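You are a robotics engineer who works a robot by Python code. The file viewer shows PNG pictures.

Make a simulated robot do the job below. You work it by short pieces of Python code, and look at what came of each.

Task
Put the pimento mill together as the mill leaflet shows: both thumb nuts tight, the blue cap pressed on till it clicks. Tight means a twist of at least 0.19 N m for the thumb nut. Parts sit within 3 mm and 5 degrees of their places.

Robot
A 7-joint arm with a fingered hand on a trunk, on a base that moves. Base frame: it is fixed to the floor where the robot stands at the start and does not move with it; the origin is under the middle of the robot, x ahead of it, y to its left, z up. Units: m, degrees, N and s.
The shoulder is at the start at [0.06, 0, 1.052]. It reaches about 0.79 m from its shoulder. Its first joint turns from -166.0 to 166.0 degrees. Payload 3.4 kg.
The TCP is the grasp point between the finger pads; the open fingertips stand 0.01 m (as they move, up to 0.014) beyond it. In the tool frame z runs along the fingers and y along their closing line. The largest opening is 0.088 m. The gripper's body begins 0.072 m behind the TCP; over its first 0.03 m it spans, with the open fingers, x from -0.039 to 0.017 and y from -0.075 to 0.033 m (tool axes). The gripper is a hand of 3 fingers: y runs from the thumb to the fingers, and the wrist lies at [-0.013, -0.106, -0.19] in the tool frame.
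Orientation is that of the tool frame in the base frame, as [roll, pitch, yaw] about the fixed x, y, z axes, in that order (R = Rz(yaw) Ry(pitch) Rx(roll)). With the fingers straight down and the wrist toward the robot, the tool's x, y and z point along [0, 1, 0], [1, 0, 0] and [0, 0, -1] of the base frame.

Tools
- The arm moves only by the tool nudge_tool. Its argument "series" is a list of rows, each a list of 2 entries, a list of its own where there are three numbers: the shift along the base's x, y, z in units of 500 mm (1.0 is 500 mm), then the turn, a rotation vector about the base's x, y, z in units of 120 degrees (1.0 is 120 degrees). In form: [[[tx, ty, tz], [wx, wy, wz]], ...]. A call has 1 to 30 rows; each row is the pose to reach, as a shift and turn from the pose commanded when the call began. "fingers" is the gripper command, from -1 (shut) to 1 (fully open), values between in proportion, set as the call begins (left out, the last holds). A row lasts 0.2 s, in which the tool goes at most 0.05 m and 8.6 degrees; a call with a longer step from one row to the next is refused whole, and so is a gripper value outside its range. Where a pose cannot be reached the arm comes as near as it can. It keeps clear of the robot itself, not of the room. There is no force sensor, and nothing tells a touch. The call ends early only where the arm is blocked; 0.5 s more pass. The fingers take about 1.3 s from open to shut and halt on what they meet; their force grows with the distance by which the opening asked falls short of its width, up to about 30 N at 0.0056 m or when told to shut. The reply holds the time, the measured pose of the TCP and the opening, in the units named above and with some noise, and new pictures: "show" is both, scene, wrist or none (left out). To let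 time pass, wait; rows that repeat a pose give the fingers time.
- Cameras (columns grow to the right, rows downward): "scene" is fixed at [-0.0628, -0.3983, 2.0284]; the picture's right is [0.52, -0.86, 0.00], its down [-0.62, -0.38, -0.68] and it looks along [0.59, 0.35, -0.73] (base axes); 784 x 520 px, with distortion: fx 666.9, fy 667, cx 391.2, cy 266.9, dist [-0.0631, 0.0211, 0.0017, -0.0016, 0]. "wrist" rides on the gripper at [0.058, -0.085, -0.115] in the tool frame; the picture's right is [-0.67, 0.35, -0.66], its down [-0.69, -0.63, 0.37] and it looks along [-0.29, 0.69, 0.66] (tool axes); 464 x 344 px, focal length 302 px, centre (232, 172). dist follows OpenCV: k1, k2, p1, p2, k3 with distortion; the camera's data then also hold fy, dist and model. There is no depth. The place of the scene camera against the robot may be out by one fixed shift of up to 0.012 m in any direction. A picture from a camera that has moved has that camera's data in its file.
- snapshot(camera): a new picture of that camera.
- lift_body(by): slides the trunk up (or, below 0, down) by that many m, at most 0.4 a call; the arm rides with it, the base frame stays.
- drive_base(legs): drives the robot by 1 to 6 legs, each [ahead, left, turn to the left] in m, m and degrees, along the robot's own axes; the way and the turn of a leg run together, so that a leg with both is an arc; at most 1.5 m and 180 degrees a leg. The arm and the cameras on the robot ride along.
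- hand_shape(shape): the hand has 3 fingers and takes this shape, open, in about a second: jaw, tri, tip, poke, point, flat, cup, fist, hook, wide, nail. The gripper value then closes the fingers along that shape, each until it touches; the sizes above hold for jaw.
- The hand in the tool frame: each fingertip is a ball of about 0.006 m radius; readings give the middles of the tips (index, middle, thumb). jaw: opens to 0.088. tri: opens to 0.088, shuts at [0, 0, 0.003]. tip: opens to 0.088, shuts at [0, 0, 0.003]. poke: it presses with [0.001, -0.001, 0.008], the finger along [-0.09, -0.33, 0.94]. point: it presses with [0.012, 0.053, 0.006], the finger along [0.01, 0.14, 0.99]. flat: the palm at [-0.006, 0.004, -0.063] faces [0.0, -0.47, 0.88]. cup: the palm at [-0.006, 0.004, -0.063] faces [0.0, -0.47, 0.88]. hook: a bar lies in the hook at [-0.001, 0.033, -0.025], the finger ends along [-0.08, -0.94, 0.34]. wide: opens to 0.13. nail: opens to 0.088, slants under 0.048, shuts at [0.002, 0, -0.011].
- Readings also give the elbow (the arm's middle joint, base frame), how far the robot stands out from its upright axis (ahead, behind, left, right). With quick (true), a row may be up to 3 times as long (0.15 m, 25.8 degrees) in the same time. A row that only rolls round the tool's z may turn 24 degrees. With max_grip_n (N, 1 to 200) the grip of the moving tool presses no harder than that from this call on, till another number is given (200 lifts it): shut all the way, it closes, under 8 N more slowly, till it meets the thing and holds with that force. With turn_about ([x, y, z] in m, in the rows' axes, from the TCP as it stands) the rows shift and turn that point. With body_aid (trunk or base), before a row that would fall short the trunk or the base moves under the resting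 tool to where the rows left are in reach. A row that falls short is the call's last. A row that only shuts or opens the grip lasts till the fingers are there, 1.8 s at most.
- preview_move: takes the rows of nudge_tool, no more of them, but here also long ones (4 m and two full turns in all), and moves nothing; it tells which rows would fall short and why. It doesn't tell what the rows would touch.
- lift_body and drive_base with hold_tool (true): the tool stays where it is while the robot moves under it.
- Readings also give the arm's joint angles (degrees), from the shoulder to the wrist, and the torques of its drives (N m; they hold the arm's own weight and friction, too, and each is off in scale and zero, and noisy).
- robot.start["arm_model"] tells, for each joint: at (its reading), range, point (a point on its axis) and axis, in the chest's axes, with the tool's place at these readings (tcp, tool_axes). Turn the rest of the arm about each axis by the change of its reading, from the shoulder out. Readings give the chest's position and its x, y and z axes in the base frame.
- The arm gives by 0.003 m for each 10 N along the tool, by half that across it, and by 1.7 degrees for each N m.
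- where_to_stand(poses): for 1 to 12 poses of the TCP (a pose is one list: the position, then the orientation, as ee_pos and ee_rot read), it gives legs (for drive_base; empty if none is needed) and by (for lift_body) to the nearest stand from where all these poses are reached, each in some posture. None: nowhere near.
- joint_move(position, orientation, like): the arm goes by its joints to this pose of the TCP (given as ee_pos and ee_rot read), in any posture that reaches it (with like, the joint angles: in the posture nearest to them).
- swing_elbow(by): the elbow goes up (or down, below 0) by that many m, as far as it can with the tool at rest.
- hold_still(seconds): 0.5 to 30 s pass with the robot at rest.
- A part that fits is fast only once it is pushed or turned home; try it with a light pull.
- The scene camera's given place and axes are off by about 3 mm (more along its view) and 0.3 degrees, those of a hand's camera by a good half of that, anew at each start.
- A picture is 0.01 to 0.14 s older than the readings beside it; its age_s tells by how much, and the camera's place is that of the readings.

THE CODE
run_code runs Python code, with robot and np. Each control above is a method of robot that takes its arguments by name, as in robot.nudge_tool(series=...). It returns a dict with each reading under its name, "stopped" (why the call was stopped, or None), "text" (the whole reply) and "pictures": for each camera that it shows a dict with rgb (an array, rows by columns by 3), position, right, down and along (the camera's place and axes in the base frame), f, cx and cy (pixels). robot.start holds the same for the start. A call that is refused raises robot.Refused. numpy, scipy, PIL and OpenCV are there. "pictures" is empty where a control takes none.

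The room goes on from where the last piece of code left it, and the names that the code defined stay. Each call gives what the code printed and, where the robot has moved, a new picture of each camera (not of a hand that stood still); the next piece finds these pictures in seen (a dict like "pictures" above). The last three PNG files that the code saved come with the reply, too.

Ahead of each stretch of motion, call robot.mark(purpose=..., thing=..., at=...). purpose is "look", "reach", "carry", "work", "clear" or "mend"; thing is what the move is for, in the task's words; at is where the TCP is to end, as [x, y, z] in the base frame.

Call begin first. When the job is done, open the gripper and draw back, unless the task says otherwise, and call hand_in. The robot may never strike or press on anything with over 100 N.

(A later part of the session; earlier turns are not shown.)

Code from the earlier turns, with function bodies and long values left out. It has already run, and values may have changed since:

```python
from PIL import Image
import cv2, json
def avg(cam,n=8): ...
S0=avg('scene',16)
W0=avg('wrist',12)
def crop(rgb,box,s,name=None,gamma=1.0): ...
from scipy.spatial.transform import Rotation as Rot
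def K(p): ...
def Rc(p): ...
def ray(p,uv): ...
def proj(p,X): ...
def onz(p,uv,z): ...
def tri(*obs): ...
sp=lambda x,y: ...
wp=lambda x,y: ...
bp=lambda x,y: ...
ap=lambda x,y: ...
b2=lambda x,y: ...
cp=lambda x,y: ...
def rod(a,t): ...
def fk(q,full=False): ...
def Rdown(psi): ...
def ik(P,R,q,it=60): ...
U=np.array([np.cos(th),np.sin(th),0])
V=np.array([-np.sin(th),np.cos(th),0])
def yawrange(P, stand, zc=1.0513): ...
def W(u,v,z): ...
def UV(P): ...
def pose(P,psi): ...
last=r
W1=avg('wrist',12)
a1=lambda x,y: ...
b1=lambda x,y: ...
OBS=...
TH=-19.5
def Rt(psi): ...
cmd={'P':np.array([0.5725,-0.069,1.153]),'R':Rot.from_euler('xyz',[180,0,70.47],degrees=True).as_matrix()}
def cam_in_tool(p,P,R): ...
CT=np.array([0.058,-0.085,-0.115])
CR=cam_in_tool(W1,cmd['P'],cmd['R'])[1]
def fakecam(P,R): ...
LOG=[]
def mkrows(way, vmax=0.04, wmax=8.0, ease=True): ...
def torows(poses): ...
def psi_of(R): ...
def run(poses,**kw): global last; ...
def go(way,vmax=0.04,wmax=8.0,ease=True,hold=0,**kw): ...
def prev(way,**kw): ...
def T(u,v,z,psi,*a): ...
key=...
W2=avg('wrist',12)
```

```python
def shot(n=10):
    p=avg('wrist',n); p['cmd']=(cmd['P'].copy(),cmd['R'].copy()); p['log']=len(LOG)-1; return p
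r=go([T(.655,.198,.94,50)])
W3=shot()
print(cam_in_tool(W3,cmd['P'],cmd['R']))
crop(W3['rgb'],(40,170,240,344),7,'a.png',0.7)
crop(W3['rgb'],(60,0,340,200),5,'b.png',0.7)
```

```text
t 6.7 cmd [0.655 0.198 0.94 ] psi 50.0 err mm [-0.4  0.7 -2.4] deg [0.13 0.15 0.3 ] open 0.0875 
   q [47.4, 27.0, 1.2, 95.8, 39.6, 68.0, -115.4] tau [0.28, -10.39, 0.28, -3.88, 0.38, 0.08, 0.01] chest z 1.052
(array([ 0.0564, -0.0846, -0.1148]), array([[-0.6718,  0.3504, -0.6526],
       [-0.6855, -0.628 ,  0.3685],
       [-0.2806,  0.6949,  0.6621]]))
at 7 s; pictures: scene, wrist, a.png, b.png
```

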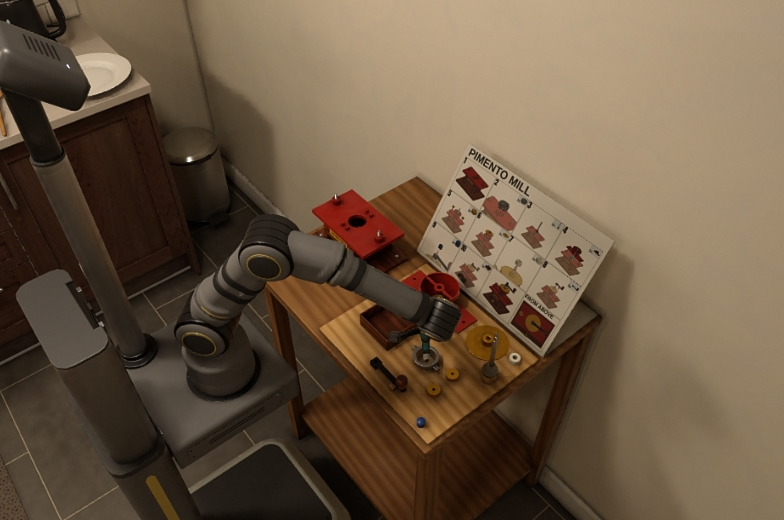

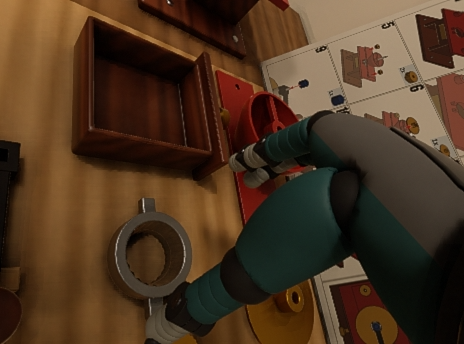

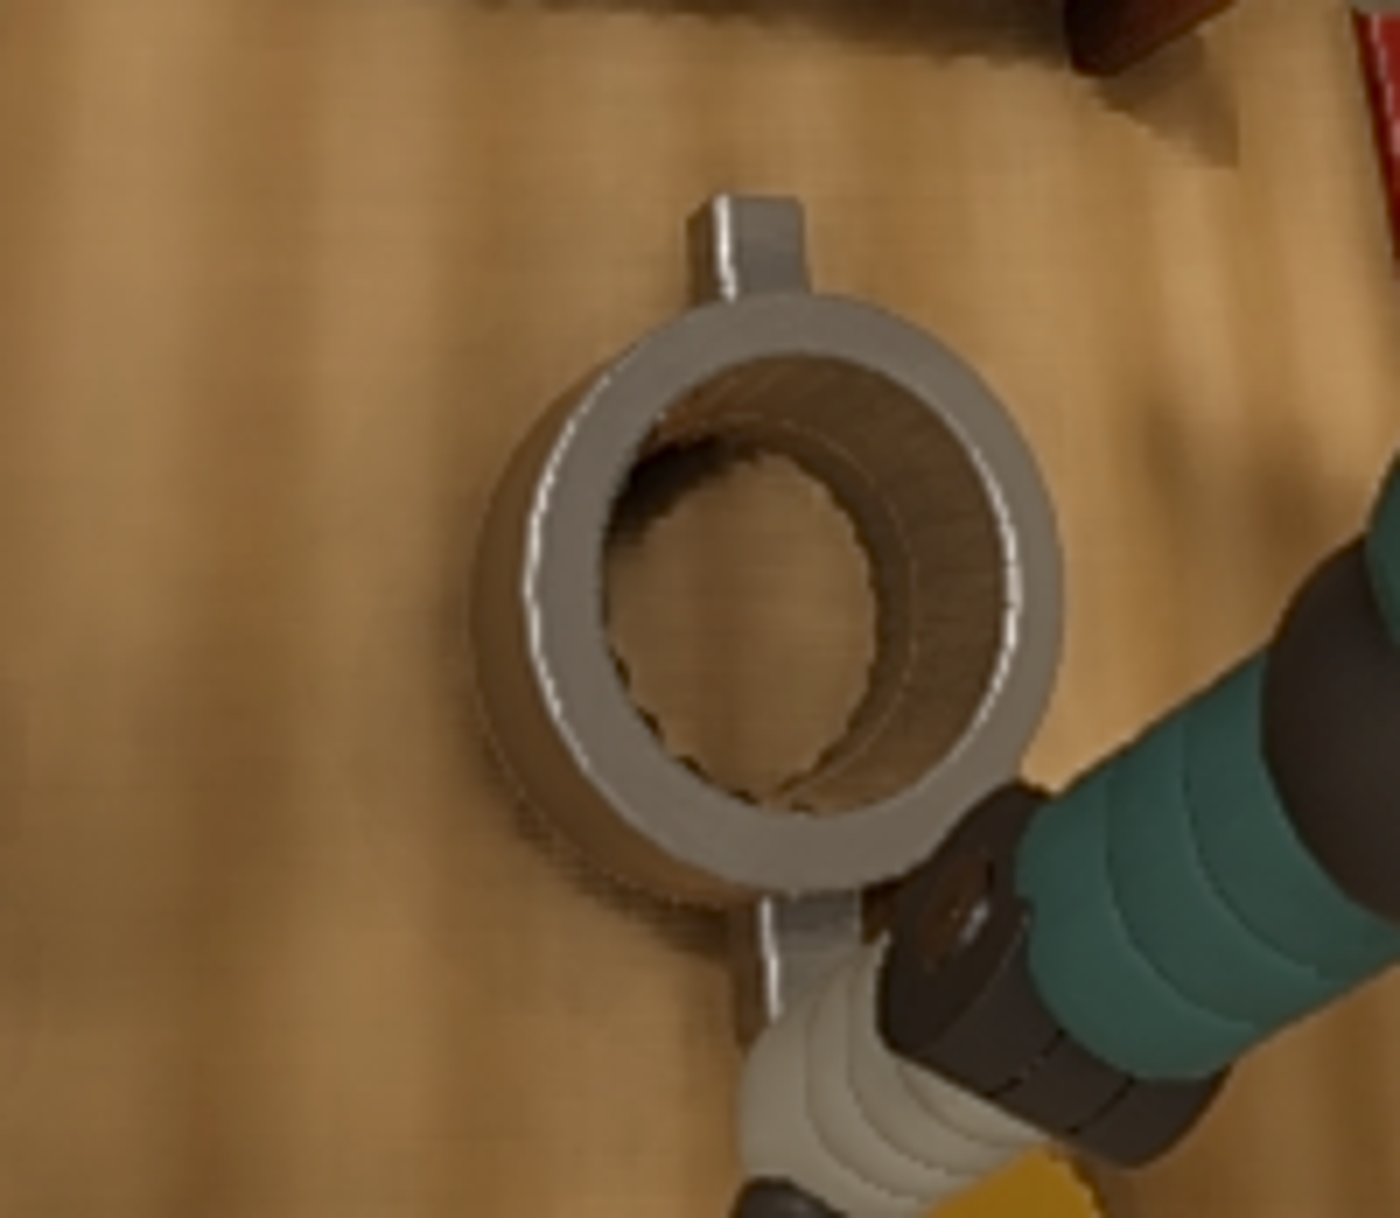

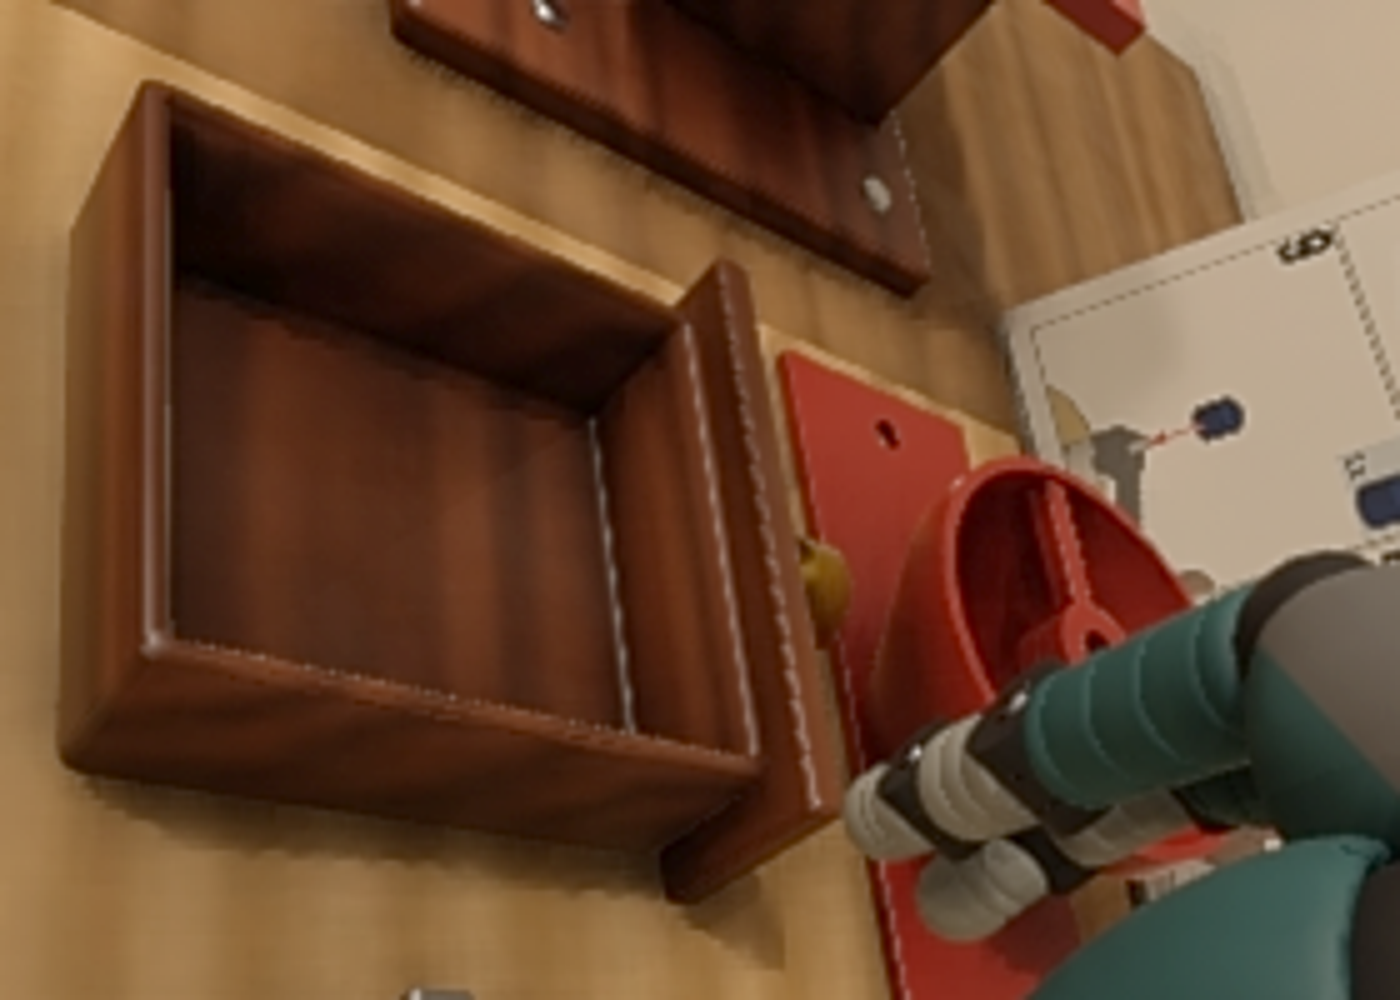

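```python
from scipy.ndimage import map_coordinates, gaussian_filter
from PIL import ImageDraw
B=np.array([U,V,[0,0,1.]])   # base->table
PAR={};PRI={};IMG={};BLK={}
def par(n,v,s):
    v=np.atleast_1d(np.array(v,float)); PAR[n]=v.copy(); PRI[n]=(v.copy(),np.broadcast_to(np.array(s,float),v.shape).copy())
def rv2(v):
    t=np.sqrt(v@v); return np.eye(3) if t<1e-12 else rod(v/t,t)
CR0=np.array([[-0.6703,0.3487,-0.655],[-0.685,-0.63,0.3657],[-0.2851,0.6939,0.6612]]); u_,_,v_=np.linalg.svd(CR0); CR0=u_@v_
par('mt',[0,0,0],.002); par('mr',[0,0,0],np.radians(.25)); par('st',[0,0,0],.008); par('sr',[0,0,0],np.radians(.35))
def addimg(n,p,st=.0005,sr=.12):
    IMG[n]=p
    if 'cmd' in p: par('t_'+n,[0,0,0],st); par('r_'+n,[0,0,0],np.radians(sr))
def toolpose(n,P):
    p=IMG[n]; return B@p['cmd'][0]+P['t_'+n], rv2(P['r_'+n])@B@p['cmd'][1]
def campose(n,P):
    p=IMG[n]
    if 'cmd' in p:
        t,R=toolpose(n,P); return t+R@(CT+P['mt']), rv2(P['mr'])@CR0@R.T
    return B@p['position']+P['st'], rv2(P['sr'])@Rc(p)@B.T
def pj(n,X,P=None):
    P=PAR if P is None else P; p=IMG[n]; c,R=campose(n,P); Y=(np.atleast_2d(X)-c)@R.T; x=Y[:,0]/Y[:,2]; y=Y[:,1]/Y[:,2]
    if 'dist' in p:
        k1,k2,p1,p2,k3=p['dist']; r2=x*x+y*y; f=1+k1*r2+k2*r2*r2
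        x,y=x*f+2*p1*x*y+p2*(r2+2*x*x), y*f+p1*(r2+2*y*y)+2*p2*x*y
    return np.c_[p['f']*x+p['cx'],p.get('fy',p['f'])*y+p['cy']]
def bz(n,uv,z):
    p=IMG[n]; c,R=campose(n,PAR); xy=cv2.undistortPoints(np.array(uv,float).reshape(1,1,2),K(p),np.array(p.get('dist',np.zeros(5)),float)).ravel()
    v=R.T@np.r_[xy,1]; return c+v*(z-c[2])/v[2]
class Trk(dict):
    def __getitem__(s,k): s.used.add(k); return dict.__getitem__(s,k)
def blk(key,f):
    t=Trk(PAR); t.used=set(); f(t); BLK[key]=(f,sorted(t.used))
def pobs(name,n,uv,s=.5,fn=None):
    uv=np.array(uv,float); g=fn or (lambda P:P[name])
    blk((name,n),lambda P:((pj(n,g(P),P)-uv)/s).ravel())
COV={}
def solve(it=6,free=None,verbose=True):
    names=[k for k in PAR if free is None or k in free]; off={};N=0
    for k in names: off[k]=N;N+=len(PAR[k])
    for _ in range(it):
        H=np.zeros((N,N));g=np.zeros(N);tot=0;cnt=0
        for k in names:
            m,s=PRI[k]; i=np.arange(off[k],off[k]+len(m)); H[i,i]+=1/s**2; g[i]+=(PAR[k]-m)/s**2
        for key,(f,us) in BLK.items():
            us=[k for k in us if k in off]
            if not us: continue
            r=f(PAR); cols=[];idx=[]
            for k in us:
                for j in range(len(PAR[k])):
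                    if PRI[k][1][j]<1e-7: continue
                    PAR[k][j]+=1e-6; cols.append((f(PAR)-r)/1e-6); PAR[k][j]-=1e-6; idx.append(off[k]+j)
            if not idx: continue
            J=np.array(cols).T; w=1/(1+(r/2.5)**2) if _>0 or it<3 else 1/np.maximum(1,np.abs(r)/2)
            H[np.ix_(idx,idx)]+=J.T@(J*w[:,None]); g[idx]+=J.T@(w*r); tot+=(w*r*r).sum();cnt+=len(r)
        D=1/np.sqrt(np.diag(H)); Ci=np.linalg.inv(H*D*D[:,None])*D*D[:,None]; d=-Ci@g
        for k in names: PAR[k]+=d[off[k]:off[k]+len(PAR[k])]
    sd=np.sqrt(np.diag(Ci))
    for k in names: COV[k]=sd[off[k]:off[k]+len(PAR[k])]
    if verbose: print('rms',np.sqrt(tot/max(cnt,1)).round(2),cnt)
def show(*ks):
    for k in ks: print(k,(PAR[k]*1000).round(2),'+-',(COV.get(k,0*PAR[k])*1000).round(2))
def bad(th=2.5):
    for key,(f,us) in BLK.items():
        r=f(PAR)
        if len(r)==2 and np.abs(r).max()>th: print('  bad',key,r.round(1))
W0['cmd']=(np.array([0.3203,-0.2923,1.153]),Rdown(0)); W1['cmd']=(np.array([0.5725,-0.069,1.153]),Rot.from_euler('xyz',[180,0,70.47],degrees=True).as_matrix())
addimg('S0',S0); addimg('W0',W0,.002,.2); addimg('W1',W1); addimg('W2',W2); addimg('W3',W3)
a2=lambda x,y:(130+x/8,y/8); bb2=lambda x,y:(20+x/5.5,130+y/5.5); c2=lambda x,y:(230+x/6,20+y/6)
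a3=lambda x,y:(40+x/7,170+y/7); b3=lambda x,y:(60+x/5,y/5)
O={k:[({id(S0):'S0',id(W0):'W0',id(W1):'W1'}[id(p)],uv) for p,uv in o] for k,o in OBS.items() if k!='ring'}
O['holeL']+=[('W2',bb2(992,98)),('W3',b3(888,433))]; O['holeR']+=[('W2',bb2(1057,653))]; O['hub']+=[('W2',bb2(1119,309))]
O['pc1']+=[('W2',bb2(968,709))]; O['pc3']+=[('W2',bb2(1061,79)),('W3',b3(962,430))]
O['pc4']=[('S0',ap(565,243)),('W2',bb2(904,45)),('W3',b3(783,350))]; O['nutB']+=[('W2',bb2(678,1105))]
O['lid']+=[('W3',(296.5,297.5))]
O['scFR']=[('S0',bp(621,907)),('W2',a2(180,730)),('W3',b3(549,10))]; O['scBR']=[('S0',bp(914,728)),('W2',a2(580,870)),('W3',b3(876,194))]; O['scFL']=[('S0',bp(233,538)),('W2',a2(147,88))]
O['dBR']=[('S0',bp(985,522)),('W2',a2(862,745)),('W3',b3(1146,28))]; O['dFR']=[('S0',bp(612,745)),('W2',a2(345,528))]; O['dBL']=[('S0',bp(513,128)),('W2',a2(735,35))]
O['studR']=[('S0',bp(757,500)),('W2',a2(714,470))]
O['dr1']=[('S0',ap(408,893)),('W2',bb2(415,388)),('W3',b3(155,643))]
O['dr2']=[('S0',ap(775,645)),('W1',a1(292,658)),('W2',bb2(828,418)),('W3',b3(755,760))]
O['dr3']=[('S0',ap(835,632)),('W1',a1(368,655)),('W2',bb2(872,455)),('W3',b3(823,808))]
O['dr4']=[('S0',ap(482,308)),('W2',bb2(838,38)),('W3',b3(730,268))]
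O['crankhole']=[('S0',b2(160,263)),('W2',bb2(146,479))]
O['lf9']=[('W2',c2(248,556)),('W3',b3(1335,226))]
O['lfBL']=[('W2',a2(778,1005)),('W3',b3(1033,328))]
for k,o in O.items():
    X,e=tri(*[(IMG[n],uv) for n,uv in o]); par(k,UV(X),1.)
    for n,uv in o: pobs(k,n,uv,.5)
solve(); bad(); show(*O.keys(),'mt','mr','st','sr',*[a+n for n in('W0','W1','W2','W3') for a in('t_','r_')])
```

```text
rms 0.4 176
nutA [620.23 130.36 864.09] +- [1.38 1.31 2.98]
nutB [675.73 134.55 863.93] +- [1.54 1.28 2.96]
spacer [808.79  81.67 862.09] +- [2.29 1.66 3.24]
lid [796.67 151.48 869.18] +- [2.   1.44 2.74]
holeR [794.35 224.88 854.25] +- [2.29 1.65 3.35]
holeL [794.8  394.71 853.28] +- [2.52 2.32 3.35]
hub [797.62 311.66 894.04] +- [3.41 2.21 4.35]
pc1 [765.37 211.48 851.35] +- [2.09 1.55 3.29]
pc2 [824.89 211.57 852.15] +- [2.52 1.8  3.45]
pc3 [825.24 408.18 851.98] +- [2.78 2.47 3.45]
shafttop [ 734.58   85.14 1001.53] +- [1.69 1.48 2.6 ]
fa1 [871.93 154.21 859.24] +- [2.74 1.83 3.45]
fa2 [872.21  63.64 860.25] +- [3.08 1.85 3.55]
fa3 [901.38  64.29 914.17] +- [3.21 1.89 3.33]
fa4 [903.39 153.62 912.66] +- [3.3  1.88 3.39]
pc4 [763.03 405.56 854.13] +- [2.69 2.94 3.67]
scFR [709.06 478.99 853.15] +- [2.15 3.15 3.44]
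scBR [811.6  480.9  851.89] +- [2.97 3.38 3.7 ]
scFL [708.19 656.74 855.65] +- [3.6  6.7  5.91]
dBR [821.63 466.18 934.62] +- [2.53 2.7  2.85]
dFR [693.6  458.67 939.72] +- [4.51 6.67 6.88]
dBL [820.02 670.27 936.87] +- [3.98 5.62 4.39]
studR [760.84 485.6  964.43] +- [3.99 4.92 4.67]
dr1 [613.46 274.27 885.02] +- [1.56 2.   3.72]
dr2 [707.9  275.33 884.97] +- [1.87 1.63 3.05]
dr3 [716.6  265.87 890.08] +- [1.89 1.58 2.98]
dr4 [715.6  377.53 890.86] +- [2.1  2.45 3.09]
crankhole [572.4  259.47 863.39] +- [1.57 1.91 4.85]
lf9 [918.19 463.3  925.56] +- [4.56 3.84 3.4 ]
lfBL [869.   460.35 852.38] +- [4.58 4.25 4.32]
mt [-0.57  1.09 -0.35] +- [1.26 1.23 1.97]
mr [ 1.65 -0.48 -2.33] +- [2.77 2.73 2.89]
st [ 0.78 -0.73 -5.65] +- [4.78 4.58 5.6 ]
sr [-4.54  1.27  4.51] +- [3.22 3.25 3.58]
t_W0 [0.28 0.74 0.81] +- [1.55 1.58 1.56]
r_W0 [ 1.49  0.7  -1.06] +- [2.89 2.69 2.63]
t_W1 [-0.02 -0.12  0.13] +- [0.48 0.49 0.48]
r_W1 [-0.47 -0.66 -1.4 ] +- [1.89 1.85 1.7 ]
t_W2 [ 0.03 -0.04  0.01] +- [0.44 0.45 0.47]
r_W2 [-0.93 -0.89 -2.08] +- [1.73 1.81 1.54]
t_W3 [-0.03  0.11 -0.17] +- [0.44 0.45 0.48]
r_W3 [0.45 1.47 3.2 ] +- [1.96 1.97 1.63]
at 7 s; pictures: none, as the robot has not moved
```

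```python
def circ(c,r,a0=0,a1=360,n=48):
    a=np.radians(np.linspace(a0,a1,n,endpoint=(a1-a0)<360)); return np.c_[c[0]+r*np.cos(a),c[1]+r*np.sin(a),np.full(n,c[2])]
def seg(a,b,n=12,m=.08):
    t=np.linspace(m,1-m,n)[:,None]; return np.array(a)*(1-t)+np.array(b)*t
def overlay(n,box,s,curves,name,gamma=.7,pts=(),img=None):
    im=crop((IMG[n] if img is None else img)['rgb'],box,s,None,gamma); d=ImageDraw.Draw(im); cols=['cyan','lime','yellow','magenta','white','orange']
    for i,c in enumerate(curves):
        c=np.atleast_2d(c); uv=pj(n,c) if c.shape[1]==3 else c
        for x,y in (uv-box[:2])*s: d.ellipse([x-1.3,y-1.3,x+1.3,y+1.3],fill=cols[i%6])
    for x,y in pts:
        x=(x-box[0])*s;y=(y-box[1])*s; d.line([x-2,y,x+2,y],fill='red'); d.line([x,y-2,x,y+2],fill='red')
    if name: im.save(name)
    return im
def ball(n,ct,r,P=None,a0=0,a1=360,N=40):
    P=PAR if P is None else P
    t,R=toolpose(n,P); c,Rm=campose(n,P); X=t+R@np.array(ct); d=X-c; L=np.linalg.norm(d); d/=L
    e1=np.cross(Rm[1],d); e1/=np.linalg.norm(e1); e2=np.cross(d,e1); a=np.radians(np.linspace(a0,a1,N))
    return X-d*r*r/L+r*np.sqrt(1-r*r/L/L)*(np.outer(np.cos(a),e1)+np.outer(np.sin(a),e2))
print(last['fingertips'])
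tips=np.array(last['fingertips'])
overlay('W2',(215,130,295,200),14,[ball('W2',t,.006) for t in tips],'a.png')
overlay('W3',(130,280,210,344),14,[ball('W3',t,.006) for t in tips],'b.png')
c=bz('W3',a3(800,585),.868); print(c, [np.linalg.norm(bz('W3',a3(*q),.868)-c) for q in [(1062,590),(530,590),(600,590),(1010,590)]],bz('W3',a3(765,197),.866))
```

```text
[[0.0045, 0.0498, 0.0023], [-0.0087, 0.0498, 0.003], [0.0002, -0.0502, 0.0013]]
[0.6591 0.1991 0.868 ] [np.float64(0.029919997782424632), np.float64(0.025857582304850153), np.float64(0.019575857029070585), np.float64(0.02353643991621193)] [0.6595 0.2385 0.866 ]
at 7 s; pictures: a.png, b.png
```

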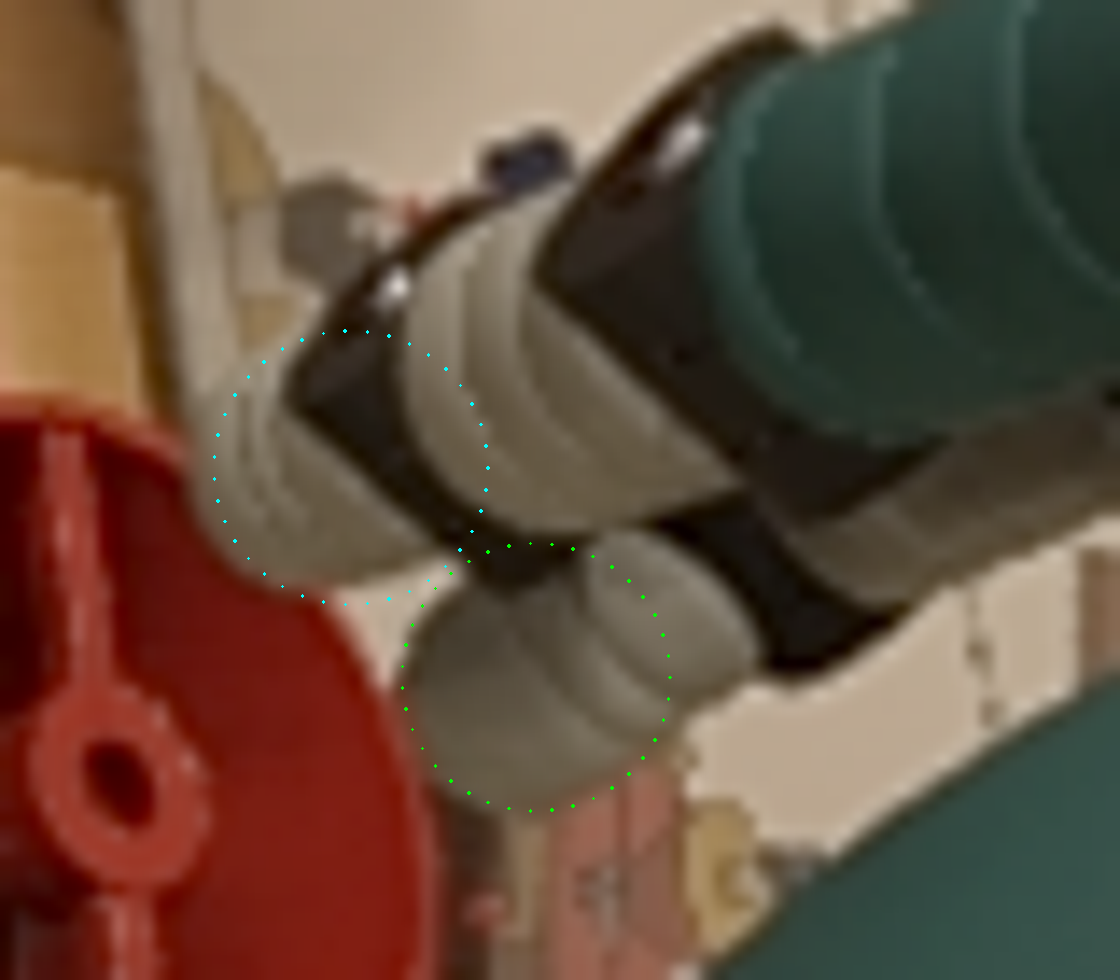

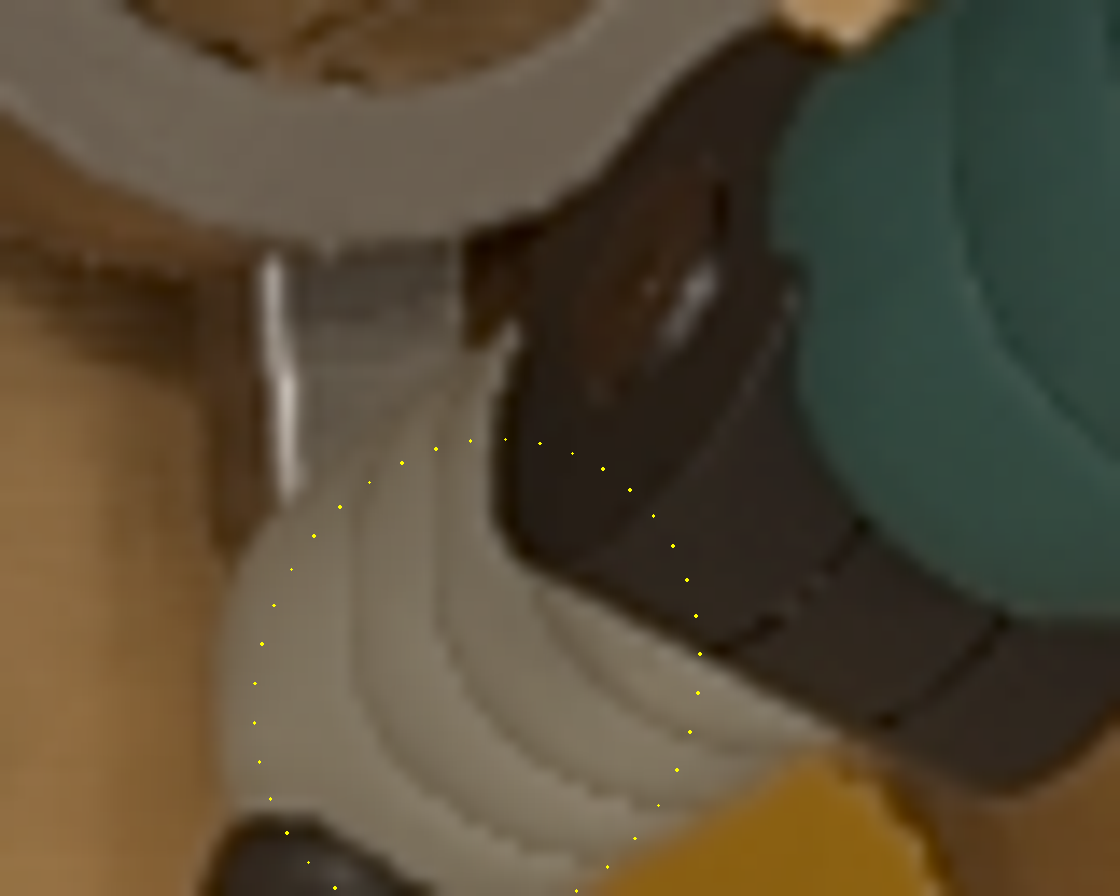

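```python
def lin(n):
    p=IMG[n]
    if 'lin' not in p: p['lin']=np.sqrt(p['f32']/255.)*255   # mild boost of darks
    return p['lin']
EP={}
def edges(name,n,fn,k=2.5,s=.4,thr=4,mask=None,sign=0,chan=None):
    uv=pj(n,fn(PAR)); tg=np.gradient(uv,axis=0); tg/=np.linalg.norm(tg,axis=1)[:,None]; nm=np.c_[tg[:,1],-tg[:,0]]
    im=lin(n); hh,ww=im.shape[:2]; ts=np.arange(-k-1,k+1.01,.125)
    if chan is not None: im=(im@np.array(chan,float))[...,None]
    prof=0
    for o in(-.7,0,.7):
        q=uv[:,None,:]+nm[:,None,:]*ts[None,:,None]+o*tg[:,None,:]-.5
        prof=prof+np.stack([map_coordinates(im[...,c],[q[...,1],q[...,0]],order=1,mode='nearest') for c in range(im.shape[2])],-1)/3
    dg=gaussian_filter(prof,(0,4,0),order=(0,1,0))*8
    g=np.linalg.norm(dg,axis=2) if sign==0 else np.maximum(0,sign*dg.sum(2)/np.sqrt(dg.shape[2]))
    idx=[];ms=[]
    for i in range(len(uv)):
        if not(2<uv[i,0]<ww-2 and 2<uv[i,1]<hh-2): continue
        if mask is not None and not mask(*uv[i]): continue
        gi=g[i]; pk=[j for j in range(8,len(ts)-8) if gi[j]>=gi[j-1] and gi[j]>gi[j+1] and gi[j]>thr]
        if not pk: continue
        j=max(pk,key=lambda j:gi[j]*np.exp(-.5*(ts[j]/k)**2)); idx.append(i); ms.append(uv[i]+nm[i]*ts[j])
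    key=(name,n)
    if len(idx)<2: BLK.pop(key,None); EP.pop(key,None); return
    idx=np.array(idx);ms=np.array(ms);nn=nm[idx]; EP[key]=ms
    se=s*max(1,np.sqrt(len(idx)/10))
    blk(key,lambda P:((pj(n,fn(P)[idx],P)-ms)*nn).sum(1)/se)
def eps(n,*names): return [q for (k,m),v in EP.items() if m==n and (not names or any(k.startswith(x) for x in names)) for q in v]
def con(name,f,s): blk(('con',name),lambda P:np.atleast_1d(f(P))/s)
# plate and deck are level
par('zpl',[.853],.02); par('zdeck',[.937],.02)
for k in('holeL','holeR','pc1','pc2','pc3','pc4'): con('z'+k,lambda P,k=k:P[k][2]-P['zpl'],.0006)
for k in('dBR','dFR','dBL'): con('z'+k,lambda P,k=k:P[k][2]-P['zdeck'],.0005)
con('nutz',lambda P:P['nutA'][2]-P['nutB'][2],.0003); con('scz',lambda P:np.array([P['scFR'][2]-P['scBR'][2],P['scFR'][2]-P['scFL'][2]]),.0004)
con('drz',lambda P:np.array([P['dr1'][2]-P['dr2'][2],P['dr3'][2]-P['dr4'][2]]),.0004)
con('faz',lambda P:np.array([P['fa1'][2]-P['fa2'][2],P['fa3'][2]-P['fa4'][2]]),.0004)
par('ring',[.6611,.1991,.868],.01); par('ringr',[.0279,.0215],.003)
ro=lambda P:circ(P['ring'],P['ringr'][0]); ri=lambda P:circ(P['ring'],P['ringr'][1])
for it in range(3):
    for n in('W1','W2','W3'):
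        m=(lambda x,y:not(x>160 and y>280)) if n=='W3' else None
        edges('ringo',n,lambda P:circ(P['ring'],P['ringr'][0],-100,90,30),mask=m,k=3 if it==0 else 1.5); edges('ringi',n,lambda P:circ(P['ring'],P['ringr'][1],60,290,36),mask=m,k=3 if it==0 else 1.5)
    solve(3)
show('ring','ringr','zpl','zdeck','mt','mr')
ims=[overlay(n,(int(c[0]-w),int(c[1]-w),int(c[0]+w),int(c[1]+w)),300/w,[ro(PAR),ri(PAR)],None,pts=eps(n,'ring')) for n,w in(('W1',35),('W2',42),('W3',65)) for c in pj(n,PAR['ring'])]
def tile(ims,name):
    o=Image.new('RGB',(sum(i.width for i in ims),max(i.height for i in ims)));x=0
    for i in ims: o.paste(i,(x,0));x+=i.width
    o.save(name)
tile(ims,'a.png')
```

```text
rms 0.42 380
rms 0.4 380
rms 0.4 380
ring [660.18 199.21 870.59] +- [1.2  1.11 2.52]
ringr [27.89 21.35] +- [0.21 0.16]
zpl [853.08] +- [2.66]
zdeck [934.63] +- [2.68]
mt [-0.95  1.34 -0.3 ] +- [1.05 1.12 1.91]
mr [ 2.26 -0.05 -2.03] +- [2.62 2.48 2.81]
at 7 s; pictures: a.png
```

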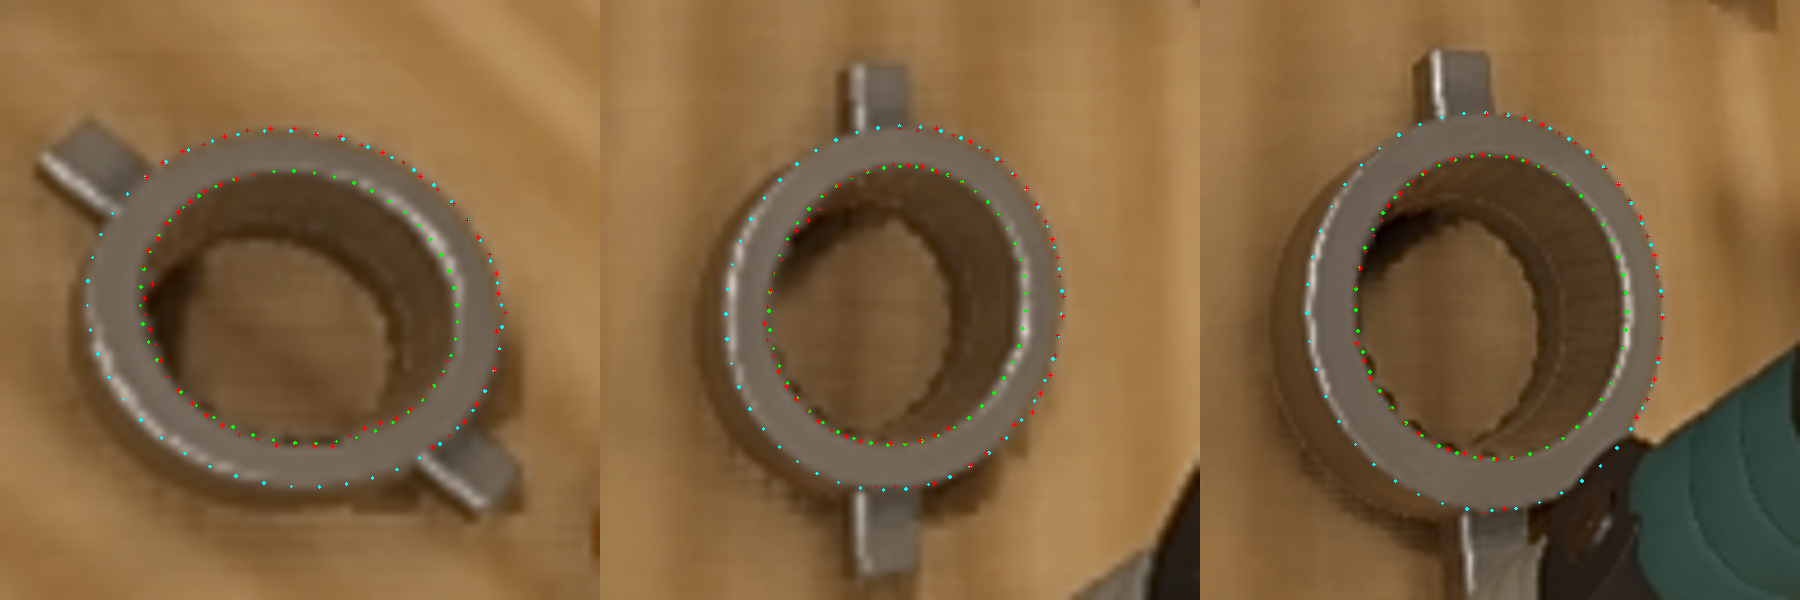

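```python
par('tipr',[.006,.0063],.0006); par('tipoff',[0,0,0,0,0,0,0,0,0],.0005)
tips0=tips.copy()
for it in range(2):
  for n in('W0','W1'):
    edges('tip0',n,lambda P,n=n:ball(n,tips0[0]+P['tipoff'][0:3],P['tipr'][0],P,95,215,14),k=2)
    edges('tip1',n,lambda P,n=n:ball(n,tips0[1]+P['tipoff'][3:6],P['tipr'][0],P,70,205,14),k=2)
  for n in('W1','W2'):
    edges('tip2',n,lambda P,n=n:ball(n,tips0[2]+P['tipoff'][6:9],P['tipr'][1],P,160,235,12),k=3)
  solve(3)
show('ring','ringr','zpl','zdeck','mt','mr','tipr','tipoff')
tile([overlay('W1',(220,135,280,195),11,[ball('W1',t,.006) for t in tips],None,pts=eps('W1','tip')),overlay('W1',(135,284,195,344),11,[ball('W1',t,.0063) for t in tips],None,pts=eps('W1','tip'))],'a.png')
# lugs
par('lug',[0,.040,.0045,-.002],[.2,.005,.002,.003])  # angle, reach, half width, top below rim
def lugpt(P,s,w,dz=0):
    a,L,h,d=P['lug']; e=np.array([-np.sin(a),np.cos(a),0]); f=np.array([np.cos(a),np.sin(a),0]); return P['ring']+s*L*e+w*h*f+[0,0,d+dz]
pobs('lugA+','W3',a3(801,197),.5,lambda P:lugpt(P,1,1)); pobs('lugA-','W3',a3(716,194),.5,lambda P:lugpt(P,1,-1))
pobs('lugA+','W2',bb2(616,588),.5,lambda P:lugpt(P,1,1)); pobs('lugA-','W2',bb2(573,587),.5,lambda P:lugpt(P,1,-1))
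pobs('lugB+','W2',bb2(624,982),.5,lambda P:lugpt(P,-1,1)); pobs('lugB-','W2',bb2(577,984),.5,lambda P:lugpt(P,-1,-1))
pobs('lugA+','W1',b1(254,94),.5,lambda P:lugpt(P,1,1)); pobs('lugA-','W1',b1(218,125),.5,lambda P:lugpt(P,1,-1))
pobs('lugB+','W1',b1(560,345),.5,lambda P:lugpt(P,-1,1)); pobs('lugB-','W1',b1(527,373),.5,lambda P:lugpt(P,-1,-1))
par('ringh',[.014,.021],.01)
par('hole',[.7585,.568,.0215],.02)
hc=lambda P:np.r_[P['hole'][:2],P['zdeck']]
for it in range(3):
    edges('ringb','W3',lambda P:circ(P['ring']-[0,0,P['ringh'][0]],P['ringr'][0],150,240,20),k=3 if it==0 else 1.5)
    edges('ringib','W3',lambda P:circ(P['ring']-[0,0,P['ringh'][1]],P['ringr'][1],-30,50,20),k=3 if it==0 else 1.5)
    solve(3)
bad(); show('lug','ringh','ring'); print(np.degrees(PAR['lug'][0]))
print('hole',bz('W2',a2(572,240),PAR['zdeck'][0]),bz('S0',bp(560,415),PAR['zdeck'][0]))
overlay('W3',(90,185,210,330),7,[ro(PAR),circ(PAR['ring']-[0,0,PAR['ringh'][0]],PAR['ringr'][0]),circ(PAR['ring']-[0,0,PAR['ringh'][1]],PAR['ringr'][1]),[lugpt(PAR,s,w,dz) for s in(1,-1) for w in(1,-1) for dz in(0,-.008,-.012)]],'b.png',pts=eps('W3','ring'))
```

```text
rms 0.46 460
rms 0.45 460
ring [660.07 199.15 872.07] +- [1.04 0.59 1.75]
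ringr [27.89 21.36] +- [0.21 0.16]
zpl [854.83] +- [1.85]
zdeck [936.35] +- [1.85]
mt [-0.84  1.05 -1.75] +- [0.61 0.62 0.76]
mr [ 1.91 -0.5  -1.8 ] +- [2.53 2.18 2.51]
tipr [5.4  6.37] +- [0.17 0.34]
tipoff [ 0.43  0.01  0.23 -0.51 -0.21 -0.08  0.04  0.25 -0.05] +- [0.34 0.42 0.41 0.34 0.42 0.41 0.4  0.41 0.48]
rms 0.56 520
rms 0.48 520
rms 0.47 520
lug [-4.09 39.89  4.81 -6.98] +- [5.66 0.28 0.17 0.44]
ringh [12.98 19.49] +- [0.6  0.38]
ring [659.93 199.05 872.29] +- [1.01 0.58 1.68]
-0.23437483601000017
hole [0.7598 0.5689 0.9362] [0.76   0.5685 0.9362]
at 7 s; pictures: a.png, b.png
```

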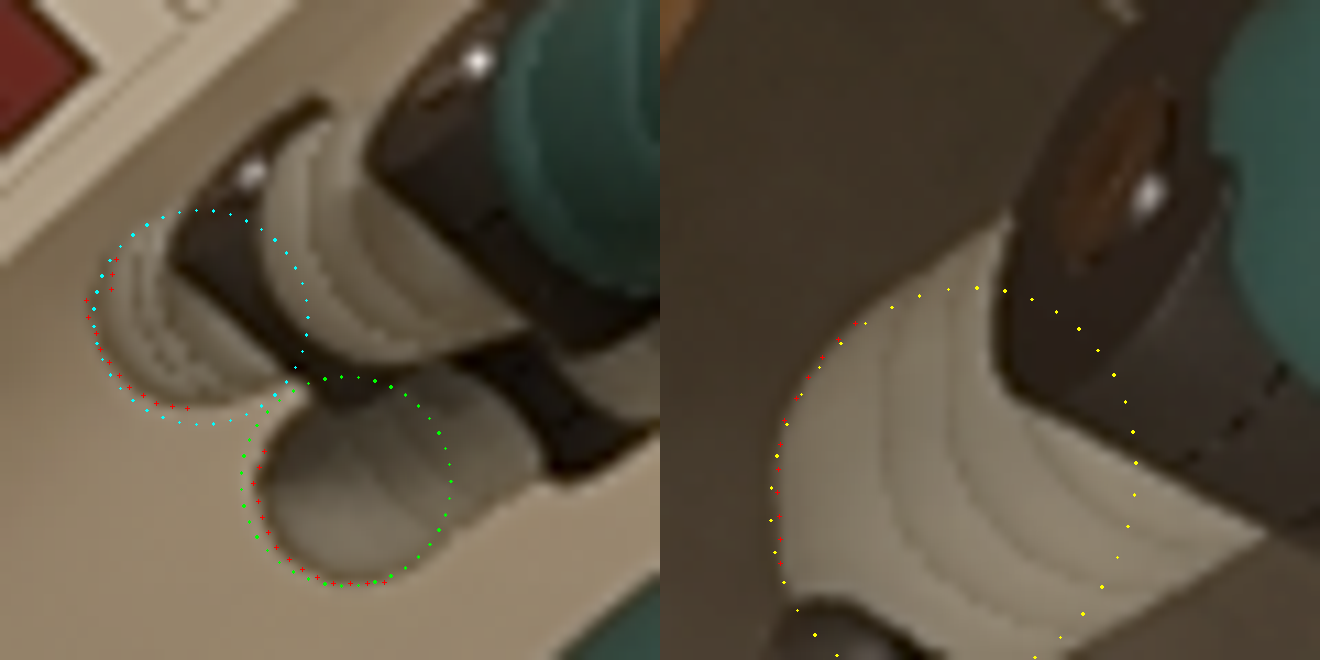

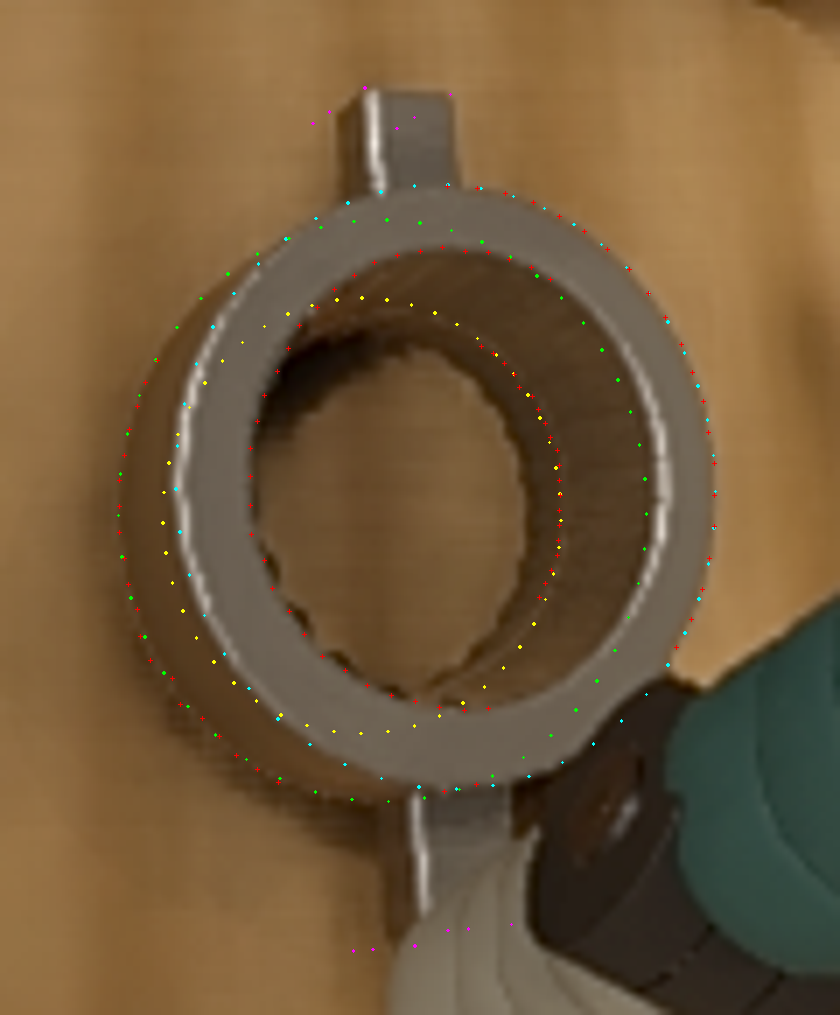

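```python
def fo(o): return float(np.clip(o/0.044-1,-1,1))
def tc(u,v,z,psi,off=(0,0,0),*a):
    # TCP pose that puts tool-frame point off at (u,v,z)
    R=Rt(psi); return (W(u,v,z)-R@np.array(off,float),R)+a
c=PAR['ring']
r=go([tc(c[0],c[1],.895,32,(-.001,0,0),.02),tc(c[0],c[1],.874,32,(-.001,0,0),.012)],fingers=fo(.072))
print(r['fingertips'])
W4=shot(); addimg('W4',W4)
overlay('W4',(110,130,330,330),5,[ro(PAR),ri(PAR)]+[ball('W4',t,.006) for t in r['fingertips']],'a.png')
```

```text
t 8.3 cmd [0.6594 0.1999 0.874 ] psi 32.0 err mm [-0.2  0.3 -0.9] deg [ 0.36 -0.01  0.1 ] open 0.0722 
   q [47.8, 29.1, 1.7, 107.0, 50.8, 48.5, -114.6] tau [0.4, -9.6, 0.61, -3.99, 0.35, 0.14, 0.02] chest z 1.052
[[0.0051, 0.0421, 0.0026], [-0.0093, 0.042, 0.0029], [-0.0008, -0.043, 0.0028]]
at 8 s; pictures: scene, wrist, a.png
```

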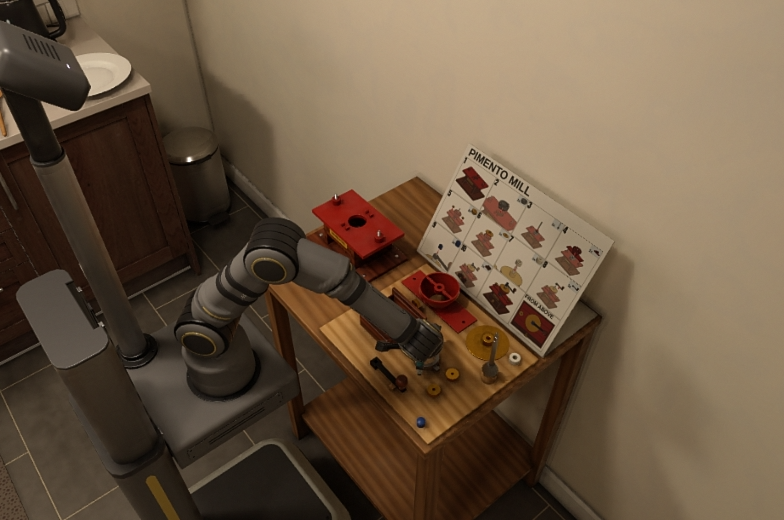

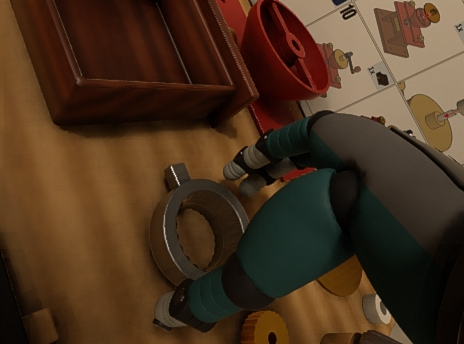

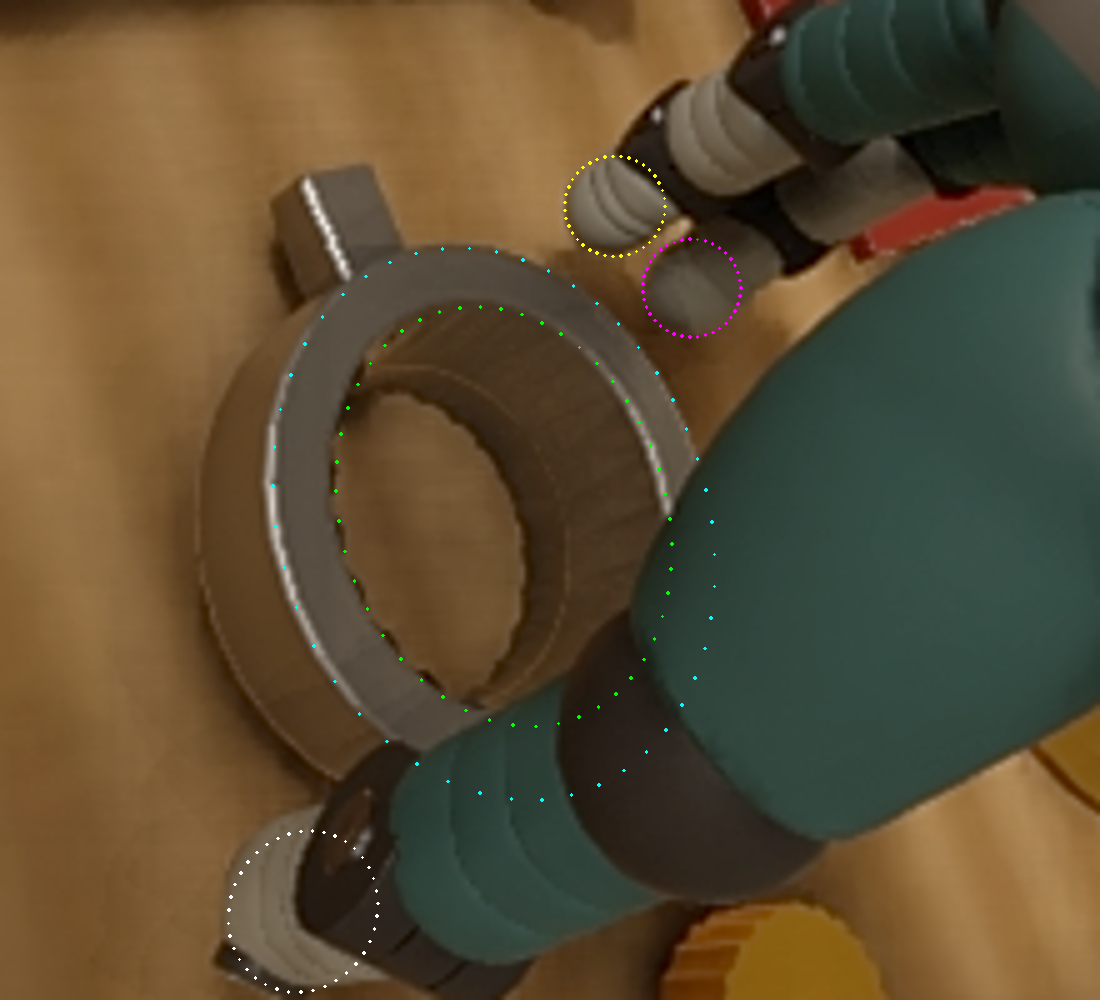

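```python
m4=lambda x,y:y<265 and x<245
for it in range(2):
    edges('ringo','W4',lambda P:circ(P['ring'],P['ringr'][0],-10,80,20),mask=m4,k=1.5); edges('ringi','W4',lambda P:circ(P['ring'],P['ringr'][1],90,230,30),mask=lambda x,y:y<268,k=1.5)
    edges('ringb','W4',lambda P:circ(P['ring']-[0,0,P['ringh'][0]],P['ringr'][0],130,200,20),k=2)
    solve(3)
f4=lambda x,y:(110+x/5,130+y/5)
pobs('lugA+','W4',f4(371,166),.5,lambda P:lugpt(P,1,1)); pobs('lugA-','W4',f4(302,177),.5,lambda P:lugpt(P,1,-1)); solve(3); bad()
show('ring','ringr','ringh','lug','zpl','zdeck','mt','t_W4','r_W4')
c=PAR['ring']
r=go([tc(c[0],c[1],c[2]-.0035,32,(-.0015,-.0005,0),.006)])
r=go([(cmd['P'],cmd['R'])],fingers=-1,max_grip_n=15)
print(r['fingertips'])
W5=shot(); addimg('W5',W5)
overlay('W5',(110,130,330,330),5,[ro(PAR),ri(PAR)]+[ball('W5',t,.006) for t in r['fingertips']],'a.png')
```

```text
rms 0.51 579
rms 0.51 582
rms 0.51 586
ring [659.46 199.23 872.92] +- [0.82 0.45 1.17]
ringr [27.79 21.32] +- [0.15 0.12]
ringh [13.41 19.74] +- [0.36 0.33]
lug [-4.89 39.7   4.75 -7.05] +- [5.57 0.22 0.14 0.35]
zpl [854.78] +- [1.7]
zdeck [936.23] +- [1.75]
mt [-0.98  1.3  -1.75] +- [0.55 0.59 0.74]
t_W4 [ 0.35 -0.2  -0.25] +- [0.38 0.36 0.43]
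r_W4 [-0.21  0.55  0.3 ] +- [2.04 2.01 2.05]
t 8.9 cmd [0.6591 0.2008 0.8694] psi 32.0 err mm [ 2.1  0.5 -0.5] deg [ 0.28 -0.06  0.1 ] open 0.072 
   q [47.8, 29.6, 1.9, 107.1, 51.2, 48.0, -115.2] tau [0.61, -10.33, 0.36, -3.22, 0.26, 0.22, 0.0] chest z 1.052
t 10.7 cmd [0.6591 0.2008 0.8694] psi 32.0 err mm [ 1.5  0.5 -1. ] deg [ 0.36 -0.01  0.1 ] open 0.0461 
   q [47.9, 29.6, 1.9, 107.2, 51.2, 47.9, -115.4] tau [0.54, -9.87, 0.34, -4.07, 0.41, 0.2, 0.01] chest z 1.052
[[0.0047, 0.0291, 0.0032], [-0.0099, 0.03, 0.0032], [-0.0003, -0.0319, 0.002]]
at 11 s; pictures: scene, wrist, a.png
```

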